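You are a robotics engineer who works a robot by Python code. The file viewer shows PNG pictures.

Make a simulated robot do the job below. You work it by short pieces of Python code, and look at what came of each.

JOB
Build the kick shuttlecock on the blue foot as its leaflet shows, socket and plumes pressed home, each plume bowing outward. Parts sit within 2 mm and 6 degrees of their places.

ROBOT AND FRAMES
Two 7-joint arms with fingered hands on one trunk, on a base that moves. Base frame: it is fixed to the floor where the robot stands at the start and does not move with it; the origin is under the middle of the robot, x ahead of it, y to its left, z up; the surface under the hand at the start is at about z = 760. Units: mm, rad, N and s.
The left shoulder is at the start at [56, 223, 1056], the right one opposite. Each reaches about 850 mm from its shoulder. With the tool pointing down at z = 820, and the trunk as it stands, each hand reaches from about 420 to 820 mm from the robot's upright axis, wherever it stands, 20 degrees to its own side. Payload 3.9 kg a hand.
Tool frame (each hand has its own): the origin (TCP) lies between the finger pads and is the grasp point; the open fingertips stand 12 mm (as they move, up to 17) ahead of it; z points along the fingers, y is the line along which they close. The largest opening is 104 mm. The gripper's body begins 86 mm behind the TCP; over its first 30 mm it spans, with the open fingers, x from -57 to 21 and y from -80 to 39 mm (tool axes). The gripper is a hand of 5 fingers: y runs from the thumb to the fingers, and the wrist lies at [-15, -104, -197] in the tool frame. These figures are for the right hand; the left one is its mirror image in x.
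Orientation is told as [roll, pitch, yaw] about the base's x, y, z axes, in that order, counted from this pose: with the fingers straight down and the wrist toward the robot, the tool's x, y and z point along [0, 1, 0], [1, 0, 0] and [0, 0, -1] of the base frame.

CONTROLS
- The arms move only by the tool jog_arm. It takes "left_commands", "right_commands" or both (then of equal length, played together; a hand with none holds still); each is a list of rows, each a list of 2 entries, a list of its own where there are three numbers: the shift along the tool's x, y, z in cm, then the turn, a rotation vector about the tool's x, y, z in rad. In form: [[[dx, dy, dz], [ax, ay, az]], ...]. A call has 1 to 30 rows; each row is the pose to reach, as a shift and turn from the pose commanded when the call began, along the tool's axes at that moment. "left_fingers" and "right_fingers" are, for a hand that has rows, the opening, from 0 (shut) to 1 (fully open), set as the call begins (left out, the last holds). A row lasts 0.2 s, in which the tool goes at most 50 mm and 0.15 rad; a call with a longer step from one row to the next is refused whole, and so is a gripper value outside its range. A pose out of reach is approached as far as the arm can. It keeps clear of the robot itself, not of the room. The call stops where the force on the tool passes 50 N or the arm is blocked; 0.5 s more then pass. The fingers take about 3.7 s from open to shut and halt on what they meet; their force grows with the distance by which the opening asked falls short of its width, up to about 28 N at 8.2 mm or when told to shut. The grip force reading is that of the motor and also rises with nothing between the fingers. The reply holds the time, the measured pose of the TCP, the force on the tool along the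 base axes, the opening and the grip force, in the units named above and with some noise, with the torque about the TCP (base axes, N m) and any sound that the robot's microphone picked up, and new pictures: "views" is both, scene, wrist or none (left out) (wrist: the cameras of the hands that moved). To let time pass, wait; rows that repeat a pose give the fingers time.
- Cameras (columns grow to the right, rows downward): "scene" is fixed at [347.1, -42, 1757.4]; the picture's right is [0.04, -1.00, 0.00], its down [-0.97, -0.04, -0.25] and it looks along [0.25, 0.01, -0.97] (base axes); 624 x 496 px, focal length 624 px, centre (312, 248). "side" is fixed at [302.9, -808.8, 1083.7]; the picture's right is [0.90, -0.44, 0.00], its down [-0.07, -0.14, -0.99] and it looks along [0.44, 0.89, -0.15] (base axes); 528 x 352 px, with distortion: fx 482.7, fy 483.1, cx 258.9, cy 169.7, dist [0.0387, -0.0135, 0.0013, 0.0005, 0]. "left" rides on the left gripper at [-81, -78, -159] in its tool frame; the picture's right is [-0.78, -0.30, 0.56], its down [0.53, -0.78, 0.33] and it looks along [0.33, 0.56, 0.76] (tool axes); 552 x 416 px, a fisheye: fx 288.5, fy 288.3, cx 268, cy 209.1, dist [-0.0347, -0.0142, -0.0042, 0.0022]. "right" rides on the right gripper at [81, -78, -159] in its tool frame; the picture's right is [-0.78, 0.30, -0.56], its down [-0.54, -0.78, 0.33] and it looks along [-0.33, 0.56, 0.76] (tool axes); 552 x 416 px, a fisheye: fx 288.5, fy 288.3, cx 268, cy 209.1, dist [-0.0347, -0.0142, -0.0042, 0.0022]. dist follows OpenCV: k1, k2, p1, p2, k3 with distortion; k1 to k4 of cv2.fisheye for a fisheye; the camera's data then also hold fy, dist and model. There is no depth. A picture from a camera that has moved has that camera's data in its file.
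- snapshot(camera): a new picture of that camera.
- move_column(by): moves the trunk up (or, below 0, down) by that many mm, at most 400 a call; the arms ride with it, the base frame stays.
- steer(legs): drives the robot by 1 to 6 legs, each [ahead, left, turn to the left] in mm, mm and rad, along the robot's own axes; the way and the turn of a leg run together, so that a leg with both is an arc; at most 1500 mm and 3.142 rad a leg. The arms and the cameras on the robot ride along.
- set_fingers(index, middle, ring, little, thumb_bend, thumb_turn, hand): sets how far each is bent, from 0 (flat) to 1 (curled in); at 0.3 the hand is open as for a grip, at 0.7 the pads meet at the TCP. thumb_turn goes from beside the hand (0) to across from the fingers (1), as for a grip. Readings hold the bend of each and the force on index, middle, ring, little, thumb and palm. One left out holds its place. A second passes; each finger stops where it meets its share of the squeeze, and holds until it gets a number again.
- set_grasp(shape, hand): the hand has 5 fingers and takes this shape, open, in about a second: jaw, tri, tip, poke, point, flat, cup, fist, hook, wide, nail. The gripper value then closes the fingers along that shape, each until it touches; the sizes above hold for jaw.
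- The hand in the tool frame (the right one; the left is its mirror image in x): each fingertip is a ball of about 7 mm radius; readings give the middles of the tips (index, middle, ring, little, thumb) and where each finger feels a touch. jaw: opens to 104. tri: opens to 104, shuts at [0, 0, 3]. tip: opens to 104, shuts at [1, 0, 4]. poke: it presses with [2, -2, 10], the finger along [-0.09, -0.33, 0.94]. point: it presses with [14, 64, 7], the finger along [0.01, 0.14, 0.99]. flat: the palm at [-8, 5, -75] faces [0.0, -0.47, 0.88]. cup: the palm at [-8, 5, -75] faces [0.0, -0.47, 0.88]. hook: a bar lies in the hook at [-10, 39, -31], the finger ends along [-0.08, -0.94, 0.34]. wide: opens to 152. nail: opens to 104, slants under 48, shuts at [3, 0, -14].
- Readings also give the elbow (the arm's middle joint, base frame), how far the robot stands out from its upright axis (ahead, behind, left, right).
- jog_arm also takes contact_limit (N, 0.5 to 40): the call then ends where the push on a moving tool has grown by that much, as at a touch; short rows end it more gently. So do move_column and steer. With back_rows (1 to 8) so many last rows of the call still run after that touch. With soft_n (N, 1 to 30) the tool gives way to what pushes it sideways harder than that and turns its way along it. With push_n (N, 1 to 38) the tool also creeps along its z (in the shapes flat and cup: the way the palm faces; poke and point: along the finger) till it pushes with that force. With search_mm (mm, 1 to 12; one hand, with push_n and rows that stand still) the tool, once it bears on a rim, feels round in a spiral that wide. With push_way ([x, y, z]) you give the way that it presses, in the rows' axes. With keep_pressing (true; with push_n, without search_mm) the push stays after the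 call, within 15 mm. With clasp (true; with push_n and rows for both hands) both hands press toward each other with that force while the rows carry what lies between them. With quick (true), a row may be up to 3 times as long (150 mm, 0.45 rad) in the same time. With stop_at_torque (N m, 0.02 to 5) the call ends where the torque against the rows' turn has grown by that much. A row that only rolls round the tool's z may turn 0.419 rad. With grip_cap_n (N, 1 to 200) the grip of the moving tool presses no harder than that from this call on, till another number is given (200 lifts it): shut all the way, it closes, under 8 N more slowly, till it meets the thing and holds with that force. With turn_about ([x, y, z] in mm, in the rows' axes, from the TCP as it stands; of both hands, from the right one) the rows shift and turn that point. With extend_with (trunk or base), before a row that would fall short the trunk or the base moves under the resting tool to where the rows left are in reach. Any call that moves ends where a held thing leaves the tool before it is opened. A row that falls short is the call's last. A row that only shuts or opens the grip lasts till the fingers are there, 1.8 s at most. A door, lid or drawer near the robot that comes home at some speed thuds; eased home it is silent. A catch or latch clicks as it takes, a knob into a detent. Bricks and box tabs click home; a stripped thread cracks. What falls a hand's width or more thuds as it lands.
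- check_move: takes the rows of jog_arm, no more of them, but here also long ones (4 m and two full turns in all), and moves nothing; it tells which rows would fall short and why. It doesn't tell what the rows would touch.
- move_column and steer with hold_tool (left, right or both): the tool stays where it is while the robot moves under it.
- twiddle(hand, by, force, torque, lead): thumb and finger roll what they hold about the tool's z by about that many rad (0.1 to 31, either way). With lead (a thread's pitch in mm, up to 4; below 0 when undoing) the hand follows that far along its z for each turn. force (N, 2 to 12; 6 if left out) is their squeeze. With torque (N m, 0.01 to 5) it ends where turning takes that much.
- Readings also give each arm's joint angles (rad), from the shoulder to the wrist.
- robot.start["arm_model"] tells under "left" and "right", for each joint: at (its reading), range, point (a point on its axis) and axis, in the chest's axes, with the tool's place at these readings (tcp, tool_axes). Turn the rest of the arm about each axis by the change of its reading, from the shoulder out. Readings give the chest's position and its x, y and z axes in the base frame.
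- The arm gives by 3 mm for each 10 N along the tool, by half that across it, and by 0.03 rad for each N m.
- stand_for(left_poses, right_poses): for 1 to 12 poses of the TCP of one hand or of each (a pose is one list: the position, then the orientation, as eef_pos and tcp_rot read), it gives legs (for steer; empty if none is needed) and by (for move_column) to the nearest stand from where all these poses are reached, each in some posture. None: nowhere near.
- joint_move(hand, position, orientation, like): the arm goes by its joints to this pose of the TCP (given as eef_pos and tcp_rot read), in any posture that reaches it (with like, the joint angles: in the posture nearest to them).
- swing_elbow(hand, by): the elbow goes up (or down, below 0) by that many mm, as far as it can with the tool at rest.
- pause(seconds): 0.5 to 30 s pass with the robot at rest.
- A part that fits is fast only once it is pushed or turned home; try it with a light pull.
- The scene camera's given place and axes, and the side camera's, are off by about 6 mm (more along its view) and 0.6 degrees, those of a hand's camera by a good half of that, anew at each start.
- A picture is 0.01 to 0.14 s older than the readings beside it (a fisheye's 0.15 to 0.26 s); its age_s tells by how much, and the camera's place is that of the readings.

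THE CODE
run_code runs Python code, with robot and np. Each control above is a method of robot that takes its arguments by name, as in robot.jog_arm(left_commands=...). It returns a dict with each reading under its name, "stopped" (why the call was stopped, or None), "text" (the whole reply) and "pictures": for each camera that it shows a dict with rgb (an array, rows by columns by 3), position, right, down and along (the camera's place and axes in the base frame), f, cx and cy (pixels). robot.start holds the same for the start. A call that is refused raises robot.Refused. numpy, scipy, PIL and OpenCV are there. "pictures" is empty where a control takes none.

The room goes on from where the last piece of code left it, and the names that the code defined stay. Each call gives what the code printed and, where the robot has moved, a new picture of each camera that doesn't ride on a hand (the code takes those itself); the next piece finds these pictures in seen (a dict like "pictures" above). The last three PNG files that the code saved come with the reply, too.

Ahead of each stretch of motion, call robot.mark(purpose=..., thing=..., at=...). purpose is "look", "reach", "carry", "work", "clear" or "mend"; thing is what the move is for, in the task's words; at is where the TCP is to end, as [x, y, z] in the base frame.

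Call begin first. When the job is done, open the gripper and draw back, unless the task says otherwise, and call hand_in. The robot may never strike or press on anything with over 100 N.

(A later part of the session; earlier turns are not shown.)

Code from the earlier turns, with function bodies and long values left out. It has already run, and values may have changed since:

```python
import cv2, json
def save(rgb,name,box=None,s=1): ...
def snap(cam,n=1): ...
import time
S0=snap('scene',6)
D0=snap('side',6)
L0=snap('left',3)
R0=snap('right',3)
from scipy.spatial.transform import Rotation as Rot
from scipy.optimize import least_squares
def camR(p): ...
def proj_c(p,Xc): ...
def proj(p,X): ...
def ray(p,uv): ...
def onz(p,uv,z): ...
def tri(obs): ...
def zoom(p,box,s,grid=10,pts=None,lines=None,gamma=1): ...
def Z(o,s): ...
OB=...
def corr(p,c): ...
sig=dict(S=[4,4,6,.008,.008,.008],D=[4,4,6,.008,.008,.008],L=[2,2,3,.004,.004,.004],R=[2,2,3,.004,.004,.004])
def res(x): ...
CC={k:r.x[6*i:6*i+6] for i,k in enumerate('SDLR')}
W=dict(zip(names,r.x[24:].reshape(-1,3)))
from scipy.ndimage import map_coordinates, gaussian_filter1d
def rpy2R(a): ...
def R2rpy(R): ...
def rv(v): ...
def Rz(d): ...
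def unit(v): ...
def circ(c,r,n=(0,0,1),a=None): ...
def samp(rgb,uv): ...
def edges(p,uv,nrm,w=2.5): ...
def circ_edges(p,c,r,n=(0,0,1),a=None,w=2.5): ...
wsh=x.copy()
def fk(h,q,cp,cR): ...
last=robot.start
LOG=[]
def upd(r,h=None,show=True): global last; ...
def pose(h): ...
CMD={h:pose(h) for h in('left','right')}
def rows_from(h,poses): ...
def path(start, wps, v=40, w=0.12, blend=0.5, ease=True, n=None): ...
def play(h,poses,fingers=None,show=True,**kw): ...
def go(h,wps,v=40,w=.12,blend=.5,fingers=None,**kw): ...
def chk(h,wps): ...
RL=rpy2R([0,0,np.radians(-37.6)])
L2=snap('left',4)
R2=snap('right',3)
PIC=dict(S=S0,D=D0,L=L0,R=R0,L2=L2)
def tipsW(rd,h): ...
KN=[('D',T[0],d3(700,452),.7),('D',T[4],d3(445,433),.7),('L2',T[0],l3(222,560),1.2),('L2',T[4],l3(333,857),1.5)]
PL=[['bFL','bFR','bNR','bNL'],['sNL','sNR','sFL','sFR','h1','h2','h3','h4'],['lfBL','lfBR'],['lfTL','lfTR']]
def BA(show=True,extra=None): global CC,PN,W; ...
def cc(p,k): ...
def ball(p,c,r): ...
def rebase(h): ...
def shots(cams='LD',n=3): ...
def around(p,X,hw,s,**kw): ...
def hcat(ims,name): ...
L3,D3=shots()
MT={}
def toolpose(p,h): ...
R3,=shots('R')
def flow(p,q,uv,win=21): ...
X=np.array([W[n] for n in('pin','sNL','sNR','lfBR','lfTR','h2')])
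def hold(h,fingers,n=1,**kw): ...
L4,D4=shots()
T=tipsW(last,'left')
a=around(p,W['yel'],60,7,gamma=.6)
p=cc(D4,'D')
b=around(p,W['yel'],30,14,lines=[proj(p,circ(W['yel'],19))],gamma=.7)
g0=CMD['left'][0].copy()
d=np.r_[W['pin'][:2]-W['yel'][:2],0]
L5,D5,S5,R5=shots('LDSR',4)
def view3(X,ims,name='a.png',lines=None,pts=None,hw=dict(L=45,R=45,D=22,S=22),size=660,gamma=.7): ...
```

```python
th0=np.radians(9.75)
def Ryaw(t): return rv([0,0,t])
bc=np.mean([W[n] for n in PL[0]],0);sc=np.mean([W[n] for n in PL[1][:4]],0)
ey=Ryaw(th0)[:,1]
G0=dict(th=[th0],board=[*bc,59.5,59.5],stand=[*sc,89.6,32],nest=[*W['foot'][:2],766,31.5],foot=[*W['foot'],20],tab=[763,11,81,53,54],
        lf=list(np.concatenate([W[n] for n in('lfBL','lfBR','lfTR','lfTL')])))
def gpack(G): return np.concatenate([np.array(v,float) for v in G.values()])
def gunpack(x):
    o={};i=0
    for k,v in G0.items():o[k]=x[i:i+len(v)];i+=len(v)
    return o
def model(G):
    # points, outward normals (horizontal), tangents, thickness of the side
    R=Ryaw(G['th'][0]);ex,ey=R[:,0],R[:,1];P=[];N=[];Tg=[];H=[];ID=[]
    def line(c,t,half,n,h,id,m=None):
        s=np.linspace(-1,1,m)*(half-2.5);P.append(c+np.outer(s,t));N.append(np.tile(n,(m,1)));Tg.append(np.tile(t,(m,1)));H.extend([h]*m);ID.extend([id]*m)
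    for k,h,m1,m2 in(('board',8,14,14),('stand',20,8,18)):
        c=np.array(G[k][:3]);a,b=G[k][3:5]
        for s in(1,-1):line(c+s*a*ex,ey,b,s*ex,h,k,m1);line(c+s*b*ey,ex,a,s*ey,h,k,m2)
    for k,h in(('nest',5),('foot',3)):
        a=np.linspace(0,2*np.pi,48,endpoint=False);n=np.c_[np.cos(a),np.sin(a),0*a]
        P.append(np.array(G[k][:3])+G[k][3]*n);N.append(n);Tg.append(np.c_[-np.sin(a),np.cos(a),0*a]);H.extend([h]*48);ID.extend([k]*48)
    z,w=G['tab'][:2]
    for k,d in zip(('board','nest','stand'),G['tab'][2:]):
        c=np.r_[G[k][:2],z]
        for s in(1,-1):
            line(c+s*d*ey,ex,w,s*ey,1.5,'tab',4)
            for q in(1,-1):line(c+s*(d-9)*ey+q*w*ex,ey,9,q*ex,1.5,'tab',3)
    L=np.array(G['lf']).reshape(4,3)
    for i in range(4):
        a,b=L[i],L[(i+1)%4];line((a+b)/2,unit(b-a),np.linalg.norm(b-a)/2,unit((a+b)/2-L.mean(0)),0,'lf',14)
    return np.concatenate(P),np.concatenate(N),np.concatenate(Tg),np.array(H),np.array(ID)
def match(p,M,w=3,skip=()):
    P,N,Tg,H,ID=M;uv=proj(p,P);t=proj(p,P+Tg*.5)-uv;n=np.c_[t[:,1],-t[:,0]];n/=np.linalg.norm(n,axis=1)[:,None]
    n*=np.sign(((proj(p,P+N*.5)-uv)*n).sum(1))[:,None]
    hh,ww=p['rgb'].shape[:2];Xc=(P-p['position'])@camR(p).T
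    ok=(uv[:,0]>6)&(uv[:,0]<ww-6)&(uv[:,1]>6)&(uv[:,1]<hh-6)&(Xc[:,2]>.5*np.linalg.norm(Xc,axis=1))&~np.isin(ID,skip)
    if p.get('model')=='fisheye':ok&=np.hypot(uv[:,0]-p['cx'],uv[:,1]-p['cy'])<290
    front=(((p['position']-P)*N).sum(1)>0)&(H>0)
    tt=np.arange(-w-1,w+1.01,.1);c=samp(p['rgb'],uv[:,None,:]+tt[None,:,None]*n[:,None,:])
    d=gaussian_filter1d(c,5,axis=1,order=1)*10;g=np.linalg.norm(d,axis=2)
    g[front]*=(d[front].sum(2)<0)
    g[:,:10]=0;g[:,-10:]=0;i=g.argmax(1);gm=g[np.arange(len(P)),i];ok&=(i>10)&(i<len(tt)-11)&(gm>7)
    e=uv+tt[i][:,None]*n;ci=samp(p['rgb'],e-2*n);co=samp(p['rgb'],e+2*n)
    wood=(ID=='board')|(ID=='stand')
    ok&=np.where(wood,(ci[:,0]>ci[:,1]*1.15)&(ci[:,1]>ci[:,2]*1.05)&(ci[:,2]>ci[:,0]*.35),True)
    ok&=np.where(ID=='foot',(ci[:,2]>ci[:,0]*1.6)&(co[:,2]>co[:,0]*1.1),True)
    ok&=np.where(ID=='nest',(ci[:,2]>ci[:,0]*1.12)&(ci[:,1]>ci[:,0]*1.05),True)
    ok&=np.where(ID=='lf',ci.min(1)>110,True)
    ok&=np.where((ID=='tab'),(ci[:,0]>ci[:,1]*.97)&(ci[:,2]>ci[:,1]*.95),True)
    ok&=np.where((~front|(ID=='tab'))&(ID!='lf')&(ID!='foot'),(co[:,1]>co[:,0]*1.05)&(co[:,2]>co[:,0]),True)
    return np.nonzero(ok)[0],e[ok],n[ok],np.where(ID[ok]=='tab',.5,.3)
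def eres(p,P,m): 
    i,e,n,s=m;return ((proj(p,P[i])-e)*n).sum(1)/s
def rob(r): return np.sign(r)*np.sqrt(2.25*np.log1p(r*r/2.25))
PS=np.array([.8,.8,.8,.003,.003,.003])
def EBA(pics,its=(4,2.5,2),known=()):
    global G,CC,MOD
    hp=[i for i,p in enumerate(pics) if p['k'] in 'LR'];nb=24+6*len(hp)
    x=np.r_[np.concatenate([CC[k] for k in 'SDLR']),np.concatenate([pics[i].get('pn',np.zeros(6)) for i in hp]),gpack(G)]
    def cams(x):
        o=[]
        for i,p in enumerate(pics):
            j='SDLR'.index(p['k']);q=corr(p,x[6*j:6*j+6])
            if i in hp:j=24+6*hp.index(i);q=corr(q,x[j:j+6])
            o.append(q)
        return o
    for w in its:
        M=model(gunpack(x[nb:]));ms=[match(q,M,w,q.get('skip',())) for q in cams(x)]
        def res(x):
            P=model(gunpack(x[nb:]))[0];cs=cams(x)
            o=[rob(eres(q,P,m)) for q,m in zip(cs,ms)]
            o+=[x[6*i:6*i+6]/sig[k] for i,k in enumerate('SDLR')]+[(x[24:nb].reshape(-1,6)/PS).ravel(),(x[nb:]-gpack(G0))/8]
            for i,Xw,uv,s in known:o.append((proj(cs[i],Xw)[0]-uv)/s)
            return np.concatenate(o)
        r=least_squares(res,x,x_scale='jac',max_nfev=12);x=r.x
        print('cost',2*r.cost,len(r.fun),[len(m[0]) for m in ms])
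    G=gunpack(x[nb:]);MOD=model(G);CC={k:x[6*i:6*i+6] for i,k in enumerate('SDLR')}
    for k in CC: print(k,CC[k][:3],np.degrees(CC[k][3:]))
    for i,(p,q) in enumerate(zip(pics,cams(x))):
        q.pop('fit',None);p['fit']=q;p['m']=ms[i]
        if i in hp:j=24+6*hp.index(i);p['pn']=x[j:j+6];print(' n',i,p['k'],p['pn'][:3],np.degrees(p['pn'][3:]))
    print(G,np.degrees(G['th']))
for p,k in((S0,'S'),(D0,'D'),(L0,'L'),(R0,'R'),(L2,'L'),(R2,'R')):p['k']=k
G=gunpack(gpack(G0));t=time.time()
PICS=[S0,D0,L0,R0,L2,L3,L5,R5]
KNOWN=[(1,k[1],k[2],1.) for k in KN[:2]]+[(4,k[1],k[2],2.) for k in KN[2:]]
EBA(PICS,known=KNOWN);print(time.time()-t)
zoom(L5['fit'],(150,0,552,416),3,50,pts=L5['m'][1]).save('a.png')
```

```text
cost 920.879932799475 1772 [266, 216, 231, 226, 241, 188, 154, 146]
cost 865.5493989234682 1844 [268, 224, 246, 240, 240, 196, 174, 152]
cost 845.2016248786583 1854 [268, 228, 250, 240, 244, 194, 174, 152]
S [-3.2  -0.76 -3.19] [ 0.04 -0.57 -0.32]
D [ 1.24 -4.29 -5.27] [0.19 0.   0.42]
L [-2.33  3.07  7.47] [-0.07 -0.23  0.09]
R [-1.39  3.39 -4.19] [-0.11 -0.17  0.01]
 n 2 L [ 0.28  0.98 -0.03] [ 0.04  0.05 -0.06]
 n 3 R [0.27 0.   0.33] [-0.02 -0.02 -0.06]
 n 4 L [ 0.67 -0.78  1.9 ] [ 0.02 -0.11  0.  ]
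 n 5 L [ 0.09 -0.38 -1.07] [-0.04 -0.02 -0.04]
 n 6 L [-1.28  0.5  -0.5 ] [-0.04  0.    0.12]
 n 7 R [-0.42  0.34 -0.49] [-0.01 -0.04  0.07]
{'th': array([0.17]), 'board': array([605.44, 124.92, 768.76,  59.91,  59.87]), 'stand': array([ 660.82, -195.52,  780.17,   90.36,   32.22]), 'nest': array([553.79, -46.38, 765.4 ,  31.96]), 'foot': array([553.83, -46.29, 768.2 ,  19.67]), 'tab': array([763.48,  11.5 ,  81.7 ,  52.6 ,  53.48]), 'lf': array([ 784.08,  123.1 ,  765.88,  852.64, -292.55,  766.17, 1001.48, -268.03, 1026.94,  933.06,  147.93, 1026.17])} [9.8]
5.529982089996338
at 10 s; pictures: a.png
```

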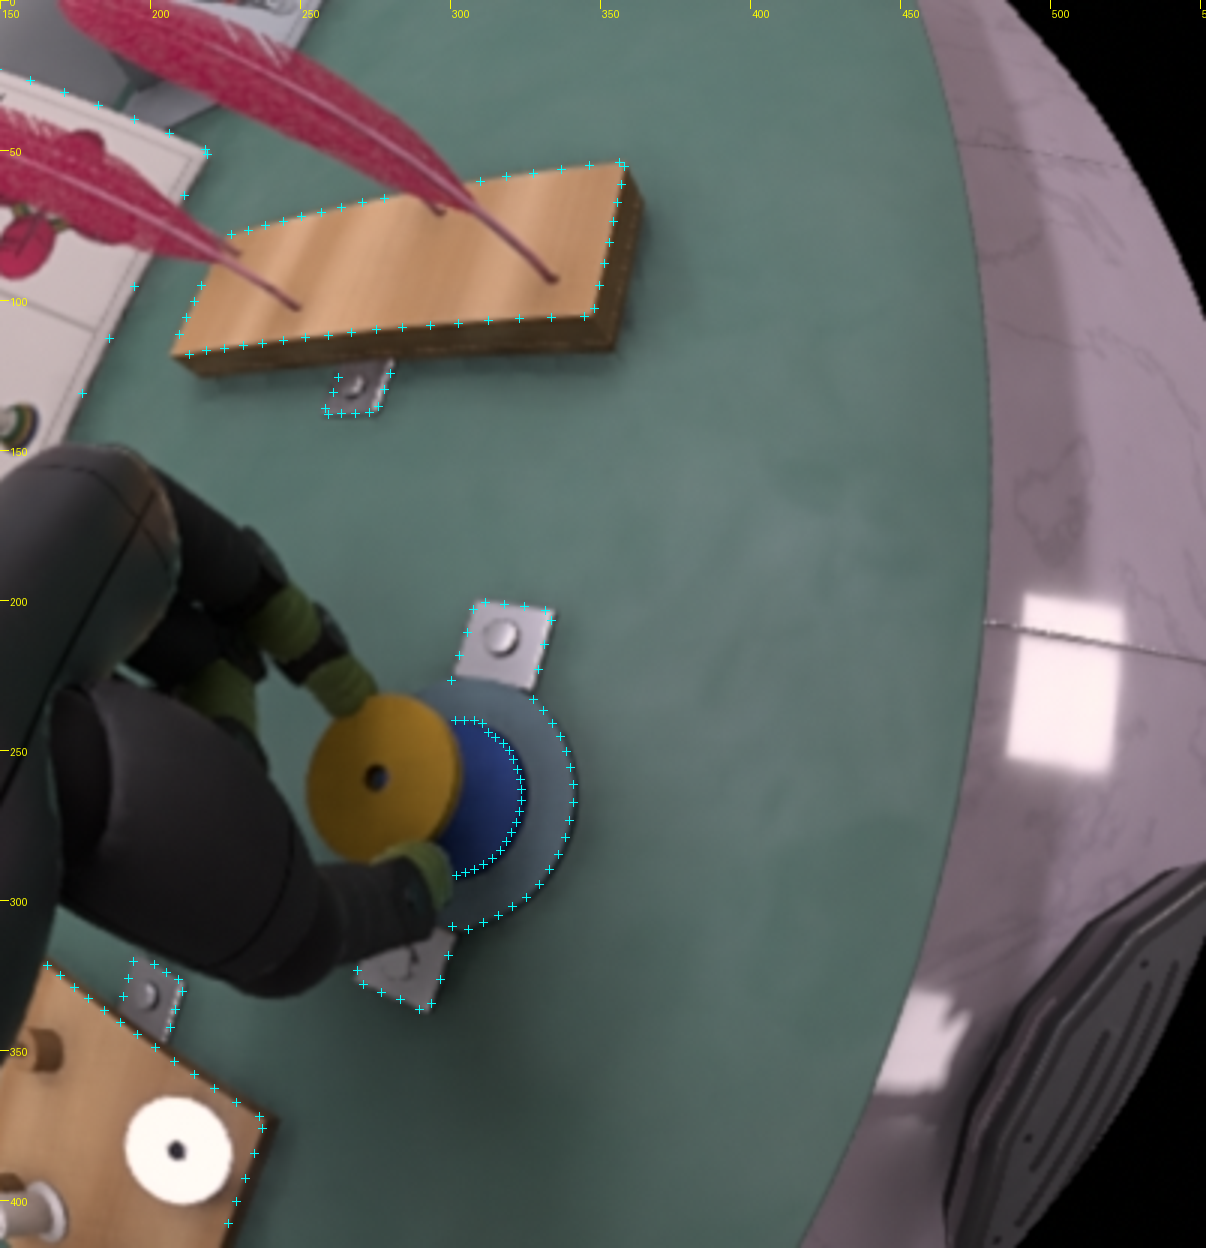

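```python
def fitpose(p,its=(5,3,2),skip=(),show=True):
    q0=cc(p,p['k']);q0.pop('fit',None)
    if p['k'] in 'SD':p['fit']=q0;return q0
    x=np.zeros(6)
    for w in its:
        m=match(corr(q0,x),MOD,w,skip)
        r=least_squares(lambda x:np.r_[rob(eres(corr(q0,x),MOD[0],m)/(3 if w>3 else 1)),x/PS/1.5],x,x_scale=PS);x=r.x
    p['pn']=x;p['m']=m;p['fit']=corr(q0,x)
    if show:print('fit',p['k'],len(m[0]),'med px',np.median(abs(eres(p['fit'],MOD[0],m)*m[3])).round(2),x[:3],np.degrees(x[3:]))
    return p['fit']
fitpose(D5);fitpose(S5)
F={k:v['fit'] for k,v in PIC.items()}
for n in OB:
    W[n],e=tri([(F[c],np.array(uv)) for c,uv in OB[n].items()]);print(n,W[n],abs(e).max().round(2))
print(tri([(L5['fit'],np.array([275.5,259.4])),(D5['fit'],np.array([194.2,267.05])),(R5['fit'],np.array([64.5,185.6]))]))
ms=[((p['position']-p['rd']['left_eef_pos'])@rpy2R(p['rd']['left_tcp_rot']),camR(p)@rpy2R(p['rd']['left_tcp_rot'])) for p in (L0,L2,L3,L5)]
MT['left']=(np.mean([m[0] for m in ms],0),Rot.from_matrix([m[1] for m in ms]).mean().as_matrix());print(MT['left'])
for p in(L0,L2,L3,L5):
    a,b=toolpose(corr(p,p['pn']),'left');rd=p['rd'];f=fk('left',rd['left_joint angles'],np.array(rd['chest position']),np.array(rd['chest axes']).T)
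    print(a,R2rpy(b)*1000,rd['left_eef_pos'],rd['left_tcp_rot'],f[0])
print(CMD['left'][0])
```

```text
bFL [654.6  193.55 768.59] 0.35
bFR [674.67  75.97 769.25] 0.29
bNR [556.78  55.69 768.47] 0.72
bNL [536.09 173.46 768.84] 0.33
yel [643.53  97.87 785.01] 0.27
grn [566.9  151.89 785.45] 0.25
wsh [572.76  80.77 775.81] 0.26
sock [613.28 153.95 794.02] 0.17
pin [553.84 -46.33 786.62] 0.24
foot [553.74 -46.33 767.24] 0.33
sNL [ 566.7  -179.05  779.51] 0.18
sNR [ 577.64 -242.43  780.  ] 0.38
sFL [ 744.29 -148.61  780.83] 0.33
sFR [ 754.89 -211.87  780.8 ] 0.03
h1 [ 583.54 -190.41  780.05] 0.42
h2 [ 638.93 -217.53  780.03] 0.13
h3 [ 682.6  -173.28  780.22] 0.17
h4 [ 738.07 -200.6   780.15] 0.09
t1 [ 637.72 -181.18  918.98] 0.57
t2 [ 693.04 -208.25  918.75] 0.38
t3 [ 736.4  -163.68  919.43] 0.37
t4 [ 791.58 -190.9   919.39] 0.46
v1 [ 591.18 -189.52  814.43] 0.52
v2 [ 646.22 -216.44  814.4 ] 0.47
v3 [ 690.61 -171.79  813.51] 0.67
v4 [ 745.16 -199.41  813.62] 0.47
lfBL [784.3  122.56 766.53] 0.42
lfBR [ 853.86 -292.77  765.32] 0.44
lfTL [ 931.77  146.49 1027.24] 0.1
lfTR [1002.3  -267.86 1027.25] 0.17
(array([554.77, -45.23, 798.05]), array([ 0.16,  0.05, -0.  , -0.15,  0.18, -0.28]))
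(array([ -80.73,  -79.26, -159.22]), array([[-0.78, -0.3 ,  0.56],
       [ 0.53, -0.78,  0.33],
       [ 0.34,  0.55,  0.76]]))
[ 481.46  211.31 1050.99] [-0.58 -1.52 -1.53] [482.4, 210.4, 1052.4] [0.0, 0.002, -0.002] [ 479.11  209.69 1052.75]
[641.83  94.51 828.15] [   3.55    4.41 -657.52] [641.0, 95.9, 830.5] [0.005, 0.004, -0.656] [639.73  95.31 832.76]
[643.77  95.72 786.51] [  -4.2     0.36 -656.99] [644.6, 95.7, 785.5] [-0.006, -0.001, -0.658] [642.83  96.23 788.03]
[554.04 -47.14 799.29] [  -2.21    0.48 -657.67] [553.4, -47.8, 796.6] [-0.004, -0.001, -0.658] [551.8  -47.46 798.65]
[553.64 -45.89 798.4 ]
at 10 s; pictures: none, as the robot has not moved
```

```python
PIN=np.array([553.8,-46.32,787.])
c=CMD['left'][0]+[-.95,-1.1,0]
r=play('left',[(c+[0,0,-z],RL) for z in(1.5,4,6,8,10,13,16,19,21.5,23.5)],contact_limit=3)
L6,D6=shots();fitpose(L6);fitpose(D6);view3(PIN-[0,0,10],[L6,D6],pts=[PIN])
```

```text
t 12.7 stopped: None | [('left_touch', [[-0.7, 18.9, 4.4], None, None, None, [0.9, -19.5, 2.7]]), ("left joints allow a turn about the tool's z of", [1.745, -2.269])]
left pos [553.9, -49.6, 776.4] rot [-0.004, -0.003, -0.658] F [0.0, -0.1, 2.2] T [0.01, -0.03, 0.0] w 32.5 gf 8.5 ff [8.7, 0.0, 0.1, 0.0, 7.5, 0.0]
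   tips [[0.1, 23.2, 3.5], [8.9, -3.8, -58.1], [24.9, -4.8, -64.9], [36.2, -5.5, -71.5], [1.3, -23.8, 3.1]] bend [0.58, 1.0, 1.0, 1.0, 0.58, 1.0] q [1.237, 0.267, -1.162, 1.58, 0.777, -1.237, 0.513]
fit L 137 med px 0.12 [-1.81  0.24 -1.61] [-0.11 -0.03  0.15]
at 13 s; pictures: scene, side, a.png
```

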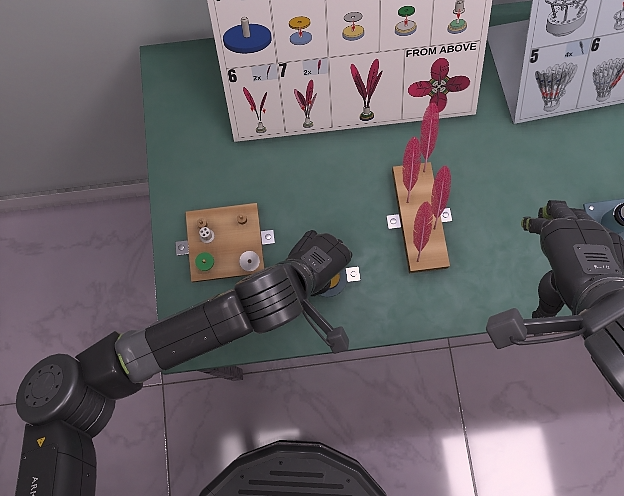

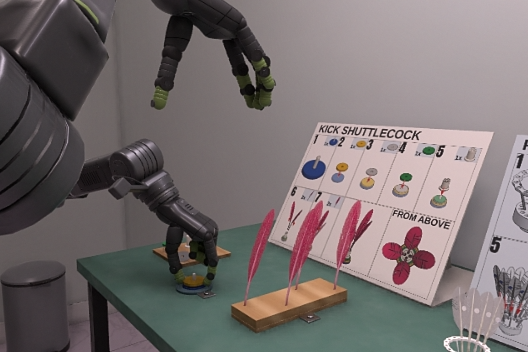

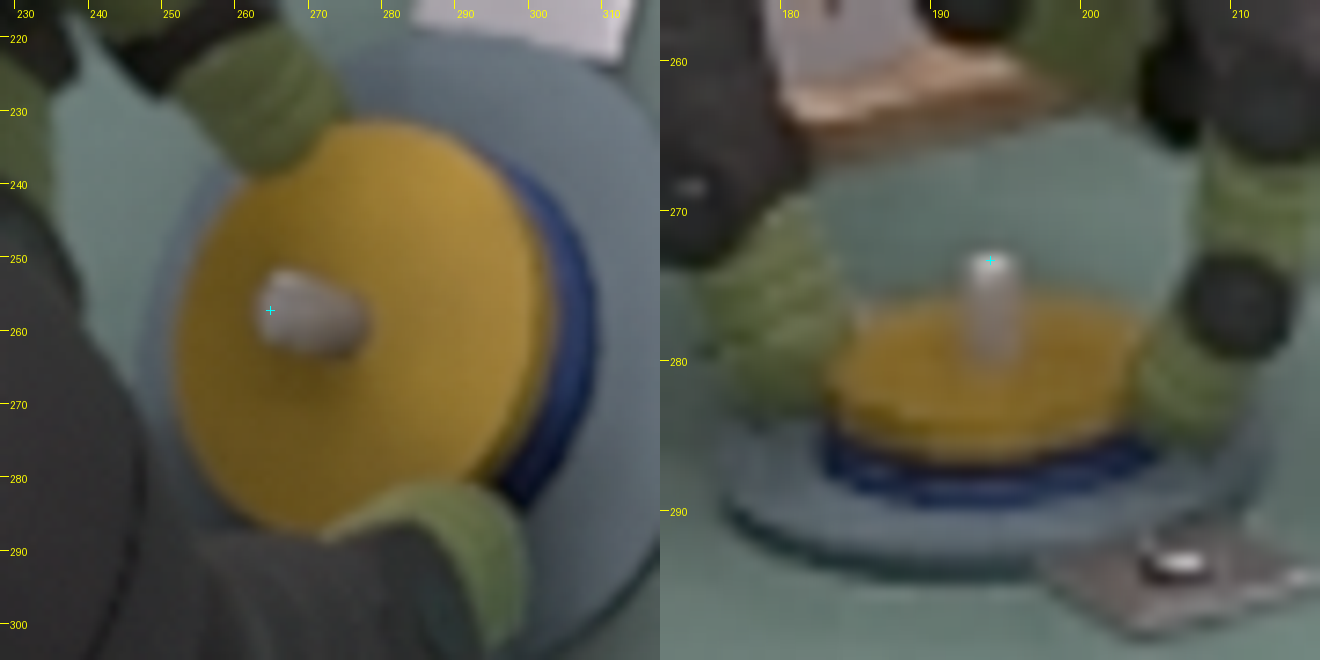

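```python
def fitdisc(ps,x,mask=None,fixr=None,w=(3,2,1.5),show=True):
    x=np.array(x,float)
    for ww in w:
        E=[circ_edges(p,x[:3],x[5],(x[3],x[4],1),w=ww) for p in ps]
        ok=[(e['g']>6)&(mask(e,p) if mask else True) for e,p in zip(E,ps)]
        def f(x):
            return np.r_[np.concatenate([rob(((proj(p,circ(x[:3],x[5],(x[3],x[4],1),e['a']))-e['e'])*e['n']).sum(1)[o]/.25) for p,e,o in zip(ps,E,ok)]),0 if fixr is None else (x[5]-fixr)/.02]
        r=least_squares(f,x);x=r.x
    if show:print(x,'n',[o.sum() for o in ok],'rms',r.fun.std().round(2),'tilt',np.degrees(np.arctan(np.hypot(x[3],x[4]))).round(1),'az',np.degrees(np.arctan2(x[4],x[3])).round(1))
    return x
wsh=fitdisc([p['fit'] for p in(S0,D0,L0,R0,L2,L3,L5,L6)],np.r_[W['wsh'],wsh[3:]])
c=CMD['left'][0].copy()
gw=np.r_[wsh[:2],779.7]+1.2*RL[:,0]+.3*RL[:,1]
robot.mark(purpose='clear',thing='yellow disc',at=(c+[0,0,28]).tolist())
r=play('left',[(c+[0,0,z],RL) for z in(.4,.8,1,1.2)],fingers=.45,show=False)
robot.mark(purpose='reach',thing='washer',at=gw.tolist())
r=go('left',[(c+[0,0,32],RL),(gw+[0,-8,32],RL),(gw+[0,0,12],RL)],v=[16,30,12])
L7,D7=shots();fitpose(L7);fitpose(D7)
def tp(p):
    h=dict(L='left',R='right')[p['k']];return toolpose(corr(p,p['pn']),h)
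a,b=tp(L7);print(a,R2rpy(b),CMD['left'][0])
T=a+np.array(last['left_fingertips'])@b.T
view3(wsh[:3]+[0,0,6],[L7,D7],pts=T[[0,4]],lines=[circ(wsh[:3],wsh[5],(wsh[3],wsh[4],1))],hw=dict(L=60,D=30))
view3(PIN-[0,0,10],[L7,D7],'b.png')
```

```text
[572.71  80.66 775.82  -0.23  -0.31  16.69] n [np.int64(60), np.int64(56), np.int64(60), np.int64(60), np.int64(60), np.int64(60), np.int64(60), np.int64(60)] rms 0.62 tilt 21.3 az -126.2
t 17.5 stopped: None | [("left joints allow a turn about the tool's z of", [1.92, -2.967])]
left pos [573.9, 80.2, 790.1] rot [-0.006, -0.001, -0.658] F [0.4, 0.1, 0.4] T [0.0, 0.01, -0.02] w 45.8 gf 0.0 ff [0.0, 0.1, 0.1, 0.1, 0.0, 0.1]
   tips [[-0.2, 29.5, 4.0], [7.9, -4.5, -46.8], [23.0, -6.4, -56.5], [37.2, -8.0, -61.5], [0.1, -31.1, 3.3]] bend [0.52, 0.93, 0.95, 0.96, 0.53, 1.0] q [1.22, 0.569, -1.058, 1.672, 0.977, -1.189, 0.298]
fit L 165 med px 0.19 [-1.68  0.73 -2.57] [-0.03 -0.01  0.17]
[573.41  80.21 791.79] [-0.   -0.   -0.66] [573.68  81.43 791.7 ]
at 17 s; pictures: scene, side, a.png, b.png
```

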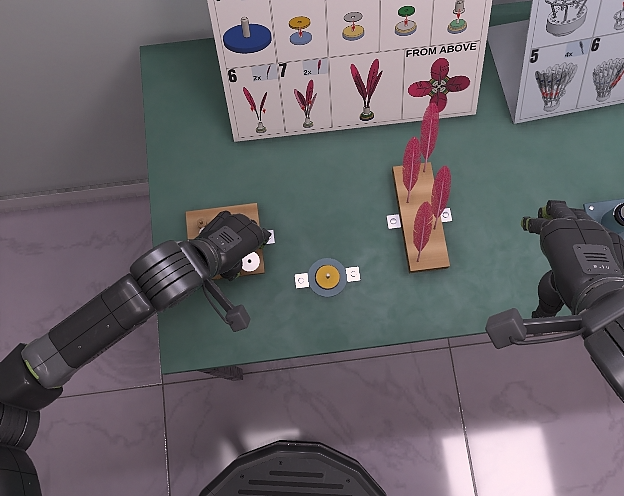

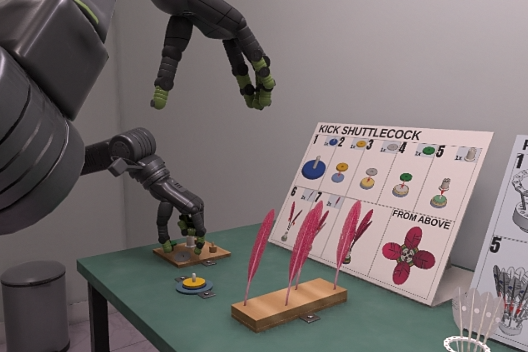

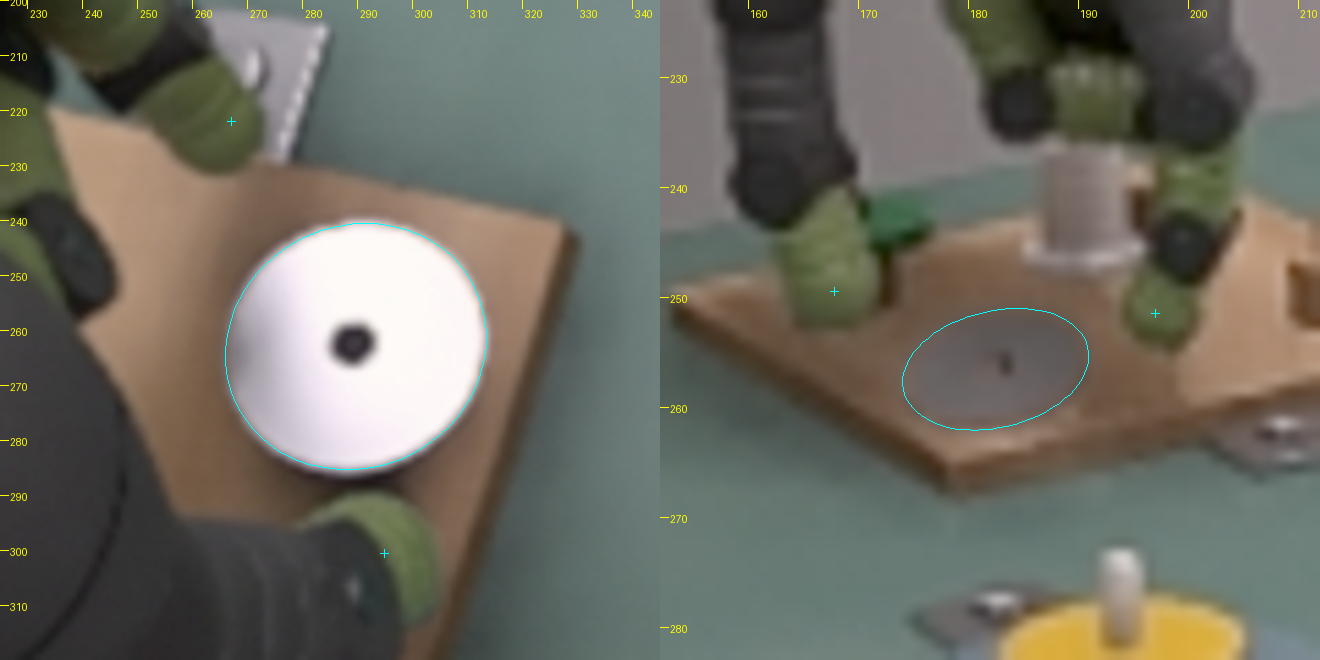

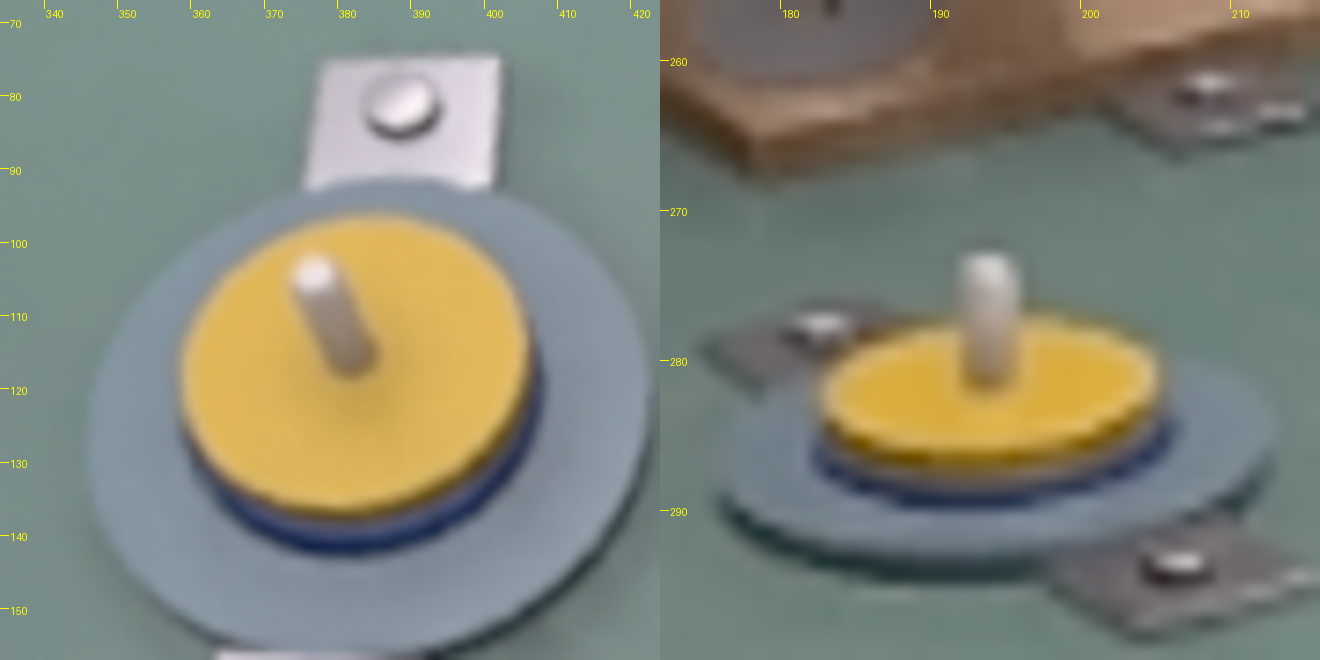

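```python
HN=dict(L='left',R='right')
def EBA(pics,its=(3,2),known=()):
    global G,CC,MOD
    hp=[i for i,p in enumerate(pics) if p['k'] in 'LR'];nb=24+6*len(hp)
    ix=lambda p:[i for i,q in enumerate(pics) if q is p][0]
    x=np.r_[np.concatenate([CC[k] for k in 'SDLR']),np.concatenate([pics[i].get('pn',np.zeros(6)) for i in hp]),gpack(G)]
    pn=lambda x,i:x[24+6*hp.index(i):30+6*hp.index(i)]
    def cams(x):
        o=[]
        for i,p in enumerate(pics):
            j='SDLR'.index(p['k']);q=corr(p,x[6*j:6*j+6])
            if i in hp:q=corr(q,pn(x,i))
            o.append(q)
        return o
    kn=[(ix(a),ix(b),np.array(t),np.array(uv),s) for a,b,t,uv,s in known]
    for w in its:
        M=model(gunpack(x[nb:]));ms=[match(q,M,w,q.get('skip',())) for q in cams(x)]
        def res(x):
            P=model(gunpack(x[nb:]))[0];cs=cams(x)
            o=[rob(eres(q,P,m)) for q,m in zip(cs,ms)]
            o+=[x[6*i:6*i+6]/sig[k] for i,k in enumerate('SDLR')]+[(x[24:nb].reshape(-1,6)/PS).ravel(),(x[nb:]-gpack(G0))/20]
            TP={i:toolpose(corr(pics[i],pn(x,i)),HN[pics[i]['k']]) for i in hp}
            for i in hp:
                h=HN[pics[i]['k']];rd=pics[i]['rd'];o.append((TP[i][0]-rd[h+'_eef_pos'])/1.);o.append(Rot.from_matrix(TP[i][1].T@rpy2R(rd[h+'_tcp_rot'])).as_rotvec()/.003)
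            kr=[(proj(cs[i],TP[j][0]+TP[j][1]@t)[0]-uv)/s for i,j,t,uv,s in kn]
            return np.concatenate(o+kr)
        r=least_squares(res,x,x_scale='jac',max_nfev=10);x=r.x
        print('cost',2*r.cost,len(r.fun),[len(m[0]) for m in ms])
    print('known',r.fun[-2*len(kn):])
    G=gunpack(x[nb:]);MOD=model(G);CC={k:x[6*i:6*i+6] for i,k in enumerate('SDLR')}
    for k in CC: print(k,CC[k][:3],np.degrees(CC[k][3:]))
    for i,(p,q) in enumerate(zip(pics,cams(x))):
        q.pop('fit',None);p['fit']=q;p['m']=ms[i]
        if i in hp:p['pn']=pn(x,i);print(' n',i,p['k'],p['pn'][:3],np.degrees(p['pn'][3:]))
    print(G,np.degrees(G['th']))
L7['skip']=('foot',)
PICS=[S0,D0,L0,R0,L2,L3,L5,R5,L7]
KNOWN=[(L7,L7,[-.6,29.7,3.7],[263.8,222.6],.6),(L7,L7,[0,-31,3.2],[292.6,301.5],.9),(D0,L7,[-.6,29.7,3.7],[197.45,251.5],.3),(D0,L7,[0,-31,3.2],[167.45,249.2],.3),
(L2,L2,[-.8,32.8,3.6],[263.3,219.3],.6),(L2,L2,[0,-33.8,3.3],[293.7,305.8],.9),(D0,L2,[-.8,32.8,3.6],[227.5,226.2],.3),(D0,L2,[0,-33.8,3.3],[195.7,224.1],.3),
(D0,L3,[-.8,32.8,3.6],[229.2,246.3],.3),(D0,L3,[0,-33.8,3.3],[197.4,244.2],.3)]
EBA(PICS,known=KNOWN)
wsh=fitdisc([p['fit'] for p in(S0,D0,L0,R0,L2,L3,L5,L7)],wsh)
a,b=tp(L7);print(a,CMD['left'][0],(a-wsh[:3])@RL)
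```

```text
cost 1088.8668859113902 2062 [266, 223, 240, 237, 242, 194, 177, 152, 167]
cost 1001.4484445495051 2078 [268, 228, 250, 241, 241, 195, 174, 152, 165]
known [ 1.76  0.29 -0.14  0.56 -1.48 -2.77  1.52 -1.51  0.71 -0.38  0.38  0.28  0.24  1.33  2.7   2.35 -2.13 -0.93  1.08 -0.27]
S [-1.38 -0.35 -1.55] [ 0.02 -0.58 -0.23]
D [-0.16 -2.28 -6.29] [0.2  0.12 0.45]
L [-0.78  2.23  7.98] [-0.05 -0.2   0.21]
R [-1.33  4.9  -2.37] [-0.17 -0.15  0.04]
 n 2 L [ 0.48  0.74 -0.2 ] [-0.02  0.04 -0.05]
 n 3 R [ 0.19  0.14 -0.01] [-0.02 -0.03 -0.01]
 n 4 L [ 0.8  -1.    2.45] [ 0.01 -0.12 -0.02]
 n 5 L [ 0.2  -0.49 -0.42] [-0.03 -0.01 -0.07]
 n 6 L [-1.03  0.69  0.06] [-0.02 -0.    0.08]
 n 7 R [-0.49  0.35 -1.04] [-0.03 -0.04  0.11]
 n 8 L [-1.54  0.76 -1.91] [-0.02 -0.02  0.13]
{'th': array([0.17]), 'board': array([605.26, 123.26, 767.23,  59.93,  59.89]), 'stand': array([ 660.09, -197.19,  778.57,   90.31,   32.2 ]), 'nest': array([553.34, -47.96, 763.88,  31.97]), 'foot': array([553.37, -47.87, 766.69,  19.67]), 'tab': array([761.96,  11.51,  81.72,  52.57,  53.5 ]), 'lf': array([ 783.87,  121.05,  764.27,  851.63, -294.5 ,  764.5 , 1000.5 , -270.28, 1025.2 ,  933.01,  145.53, 1024.51])} [9.71]
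[572.46  79.05 774.3   -0.24  -0.31  16.69] n [np.int64(60), np.int64(54), np.int64(60), np.int64(60), np.int64(60), np.int64(60), np.int64(60), np.int64(60)] rms 0.67 tilt 21.3 az -127.2
[573.73  80.08 791.2 ] [573.68  81.43 791.7 ] [  1.59   0.38 -16.9 ]
at 17 s; pictures: none, as the robot has not moved
```

```python
c=CMD['left'][0]-.3*RL[:,0]
r=play('left',[(c+[0,0,-z],RL) for z in(3,7,10,12,13.1)],contact_limit=2)
r=hold('left',0,grip_cap_n=6)
L8,D8=shots();fitpose(L8,skip=('foot',));fitpose(D8);print(tp(L8)[0])
view3(wsh[:3],[L8,D8],lines=[circ(wsh[:3],wsh[5],(wsh[3],wsh[4],1))])
```

```text
t 19.1 stopped: stopped in row 5 (left hand): the force on the tool changed by as much as was asked; the commanded pose now lies on the row's line, as far along as the tool got | [('left_touch', [None, None, None, None, [1.6, -35.4, 12.2]]), ("left joints allow a turn about the tool's z of", [1.92, -2.967]), ('stopped in row 5 (left hand)', "the force on the tool changed by as much as was asked; the commanded pose now lies on the row's line, as far along as the tool got")]
left pos [573.2, 79.6, 779.7] rot [-0.006, 0.001, -0.658] F [-0.1, -0.6, 0.6] T [0.01, 0.02, -0.01] w 46.4 gf 0.1 ff [0.1, 0.1, 0.0, 0.0, 0.5, 0.0]
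   tips [[-0.2, 29.5, 4.0], [7.9, -4.5, -46.8], [23.0, -6.4, -56.5], [37.2, -8.0, -61.5], [0.1, -32.7, 2.9]] bend [0.52, 0.93, 0.95, 0.96, 0.53, 1.0] q [1.203, 0.567, -1.063, 1.663, 0.963, -1.169, 0.295]
t 20.8 stopped: None | [('left_mean force', [-0.14, 0.01, 1.28]), ('left_touch', [None, None, None, None, [0.4, -7.8, 7.5]]), ('right_mean force', [0.06, 0.14, 0.11]), ("left joints allow a turn about the tool's z of", [1.92, -2.967])]
left pos [574.7, 79.9, 780.7] rot [-0.006, -0.001, -0.658] F [0.0, -0.3, -0.2] T [-0.02, 0.01, -0.01] w 20.9 gf 6.5 ff [0.1, 0.1, 0.1, 0.1, 0.3, 0.0]
   tips [[-1.3, 12.8, 1.8], [8.6, -4.3, -54.1], [23.5, -8.5, -61.1], [36.2, -7.5, -66.8], [-1.3, -12.3, 0.3]] bend [0.68, 0.97, 0.99, 1.0, 0.62, 1.0] q [1.203, 0.565, -1.063, 1.66, 0.963, -1.169, 0.293]
fit L 161 med px 0.11 [-0.29  0.29  0.25] [ 0.06 -0.01  0.09]
[574.46  79.33 779.35]
at 21 s; pictures: scene, side, a.png
```

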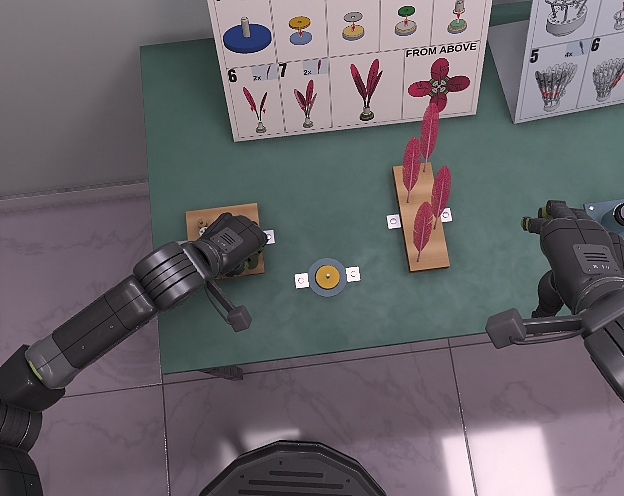

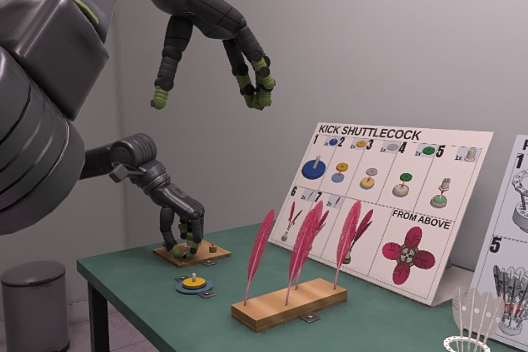

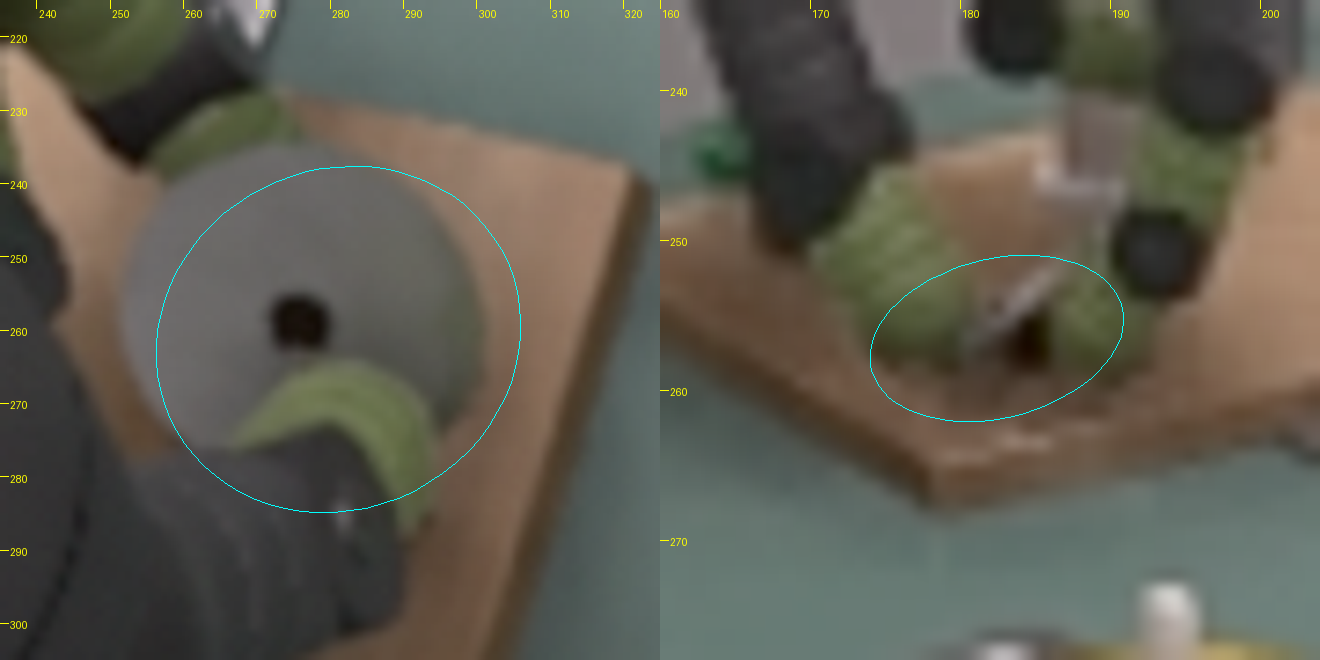

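```python
L9,D9,R9,S9=shots('LDRS',4);fitpose(L9,skip=('foot',));fitpose(D9);fitpose(R9,skip=('foot',));fitpose(S9);print(tp(L9)[0])
view3(wsh[:3],[L9,D9],gamma=.55);view3(wsh[:3],[R9,S9],'b.png',hw=dict(R=25,S=22),gamma=.55)
print(robot.check_move(left_commands=[[[0,0,0],[0,0,0]]])['text'])
```

```text
fit L 161 med px 0.11 [-0.31  0.29  0.27] [ 0.06 -0.    0.09]
fit R 181 med px 0.11 [-0.24 -0.44 -1.34] [-0.1  -0.07  0.11]
[574.47  79.32 779.35]
every row is in reach
left fingertips at the last pose, as now bent (base frame): [[583.0, 72.0, 777.0], [576.0, 89.0, 833.0], [583.0, 104.0, 840.0], [590.0, 114.0, 846.0], [563.0, 87.0, 778.0]]
at 21 s; pictures: scene, side, a.png, b.png
```

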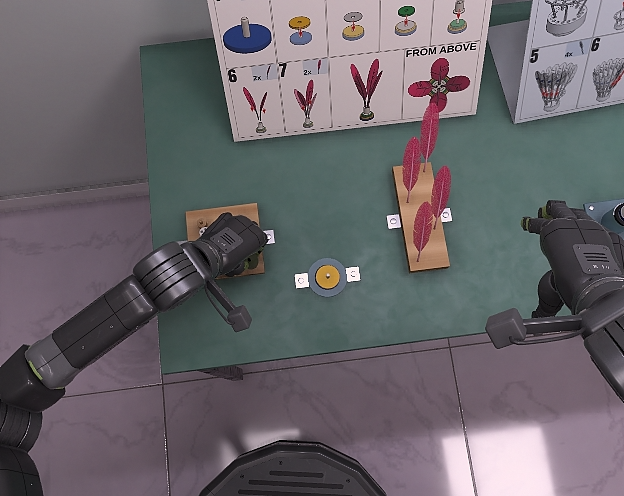

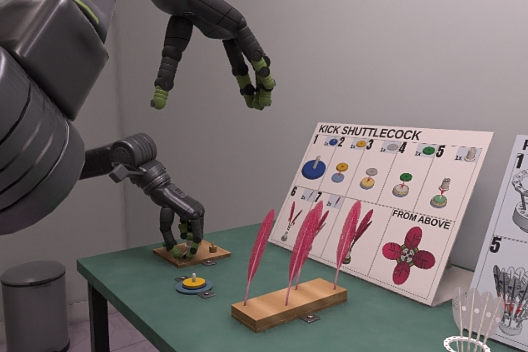

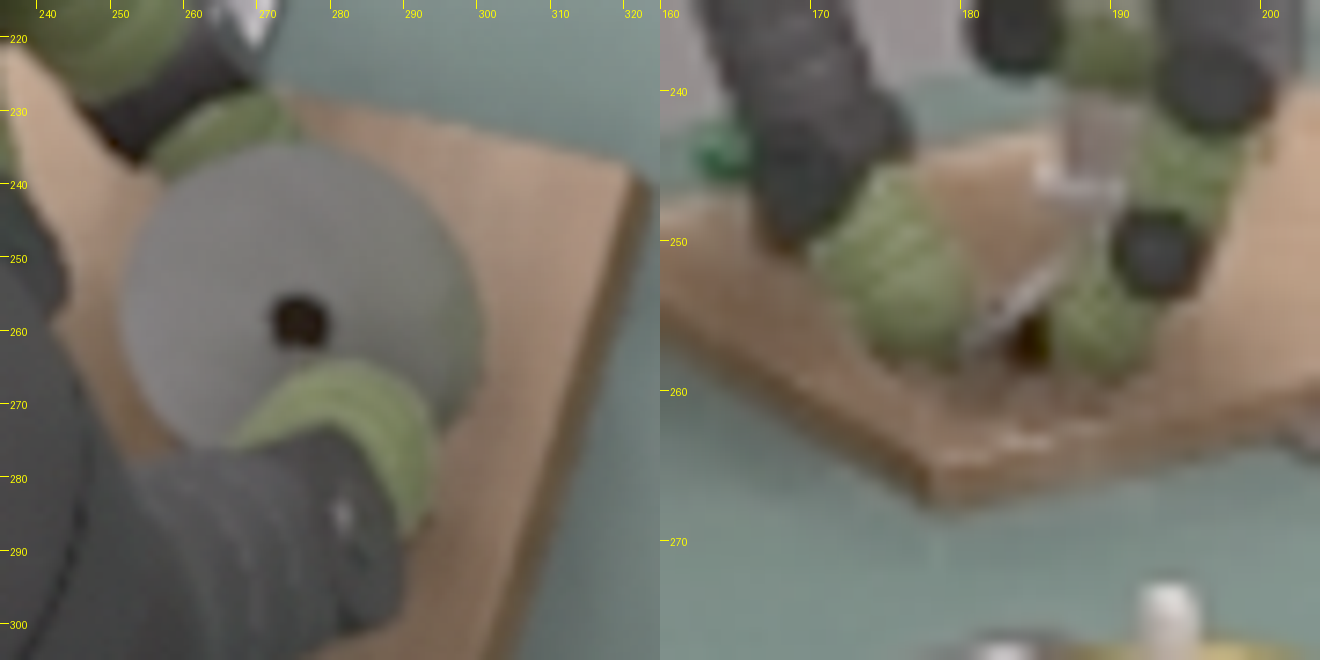

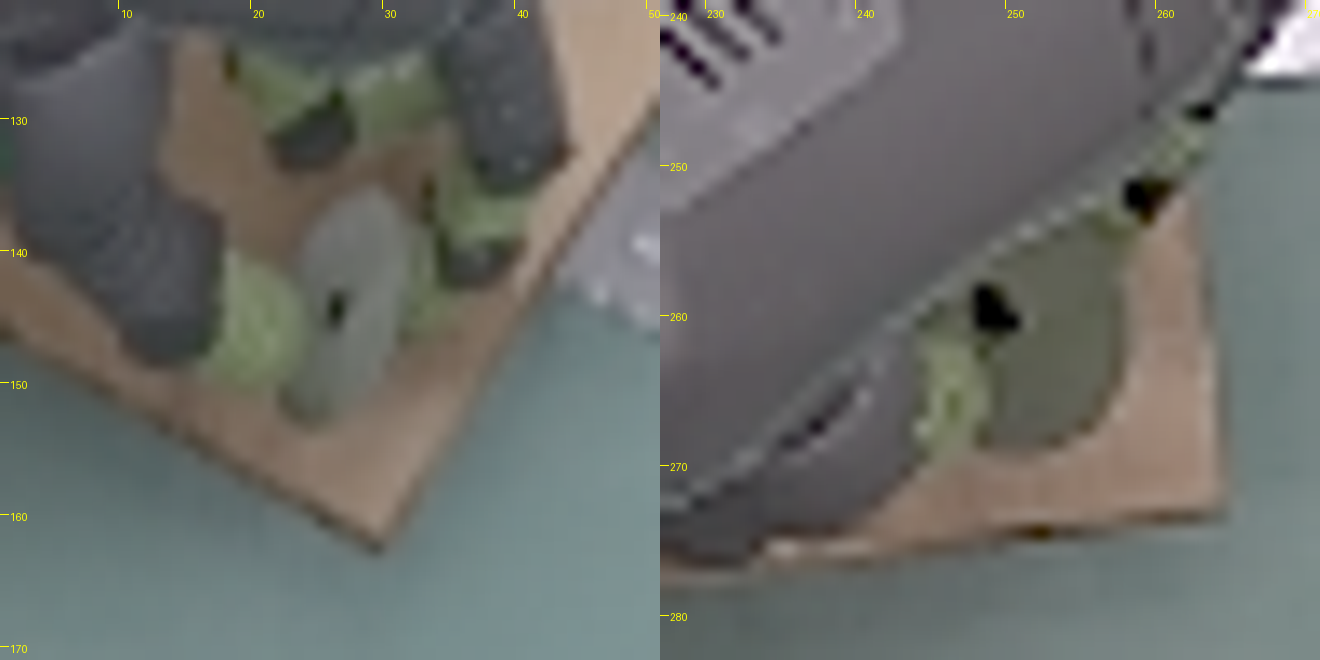

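```python
X,e=tri([(L9['fit'],np.array([275.8,258.9])),(R9['fit'],np.array([26.3,144.3])),(S9['fit'],np.array([249.2,259.5])),(D9['fit'],np.array([182.6,254.7]))]);print(X,e)
gm=lambda e,p:(e['co'][:,0]>e['co'][:,1]*1.15)
w2=fitdisc([L9['fit'],R9['fit'],S9['fit']],np.r_[X,-.8,.0,16.7],mask=gm,fixr=16.7)
for n in OB: W[n],e=tri([(PIC[c]['fit'],np.array(uv)) for c,uv in OB[n].items()])
bc=G['board'][:3];Rb=Ryaw(G['th'][0]);print((W['yel']-bc)@Rb,(W['grn']-bc)@Rb,(W['sock']-bc)@Rb)
peg=bc+Rb@[-33,-33,0];print('peg',peg,proj(D9['fit'],np.array([peg,peg+[0,0,8]])))
a,b=tp(L9);print((w2[:3]-a)@b,unit([w2[3],w2[4],1])@b,(peg-a)@b)
view3(wsh[:3],[L9,D9,R9],gamma=.55,lines=[circ(w2[:3],w2[5],(w2[3],w2[4],1)),np.array([peg,peg+[0,0,8]])],hw=dict(L=45,D=22,R=25),size=560)
```

```text
[573.66  79.3  778.51] [ 0.08  0.15  0.38  0.08  0.03  0.2   0.35 -0.4 ]
[573.88  79.37 778.06  -0.61   0.44  16.69] n [np.int64(37), np.int64(35), np.int64(21)] rms 0.77 tilt 36.7 az 144.3
[ 32.98 -33.16  16.21] [-33.36  33.15  16.71] [12.74 27.28 25.22]
peg [578.3   85.16 767.23] [[184.46 258.56]
 [184.35 254.69]]
[-0.31 -0.49  1.28] [-0.02 -0.6  -0.8 ] [ 7.02 -0.53 12.09]
at 21 s; pictures: a.png
```

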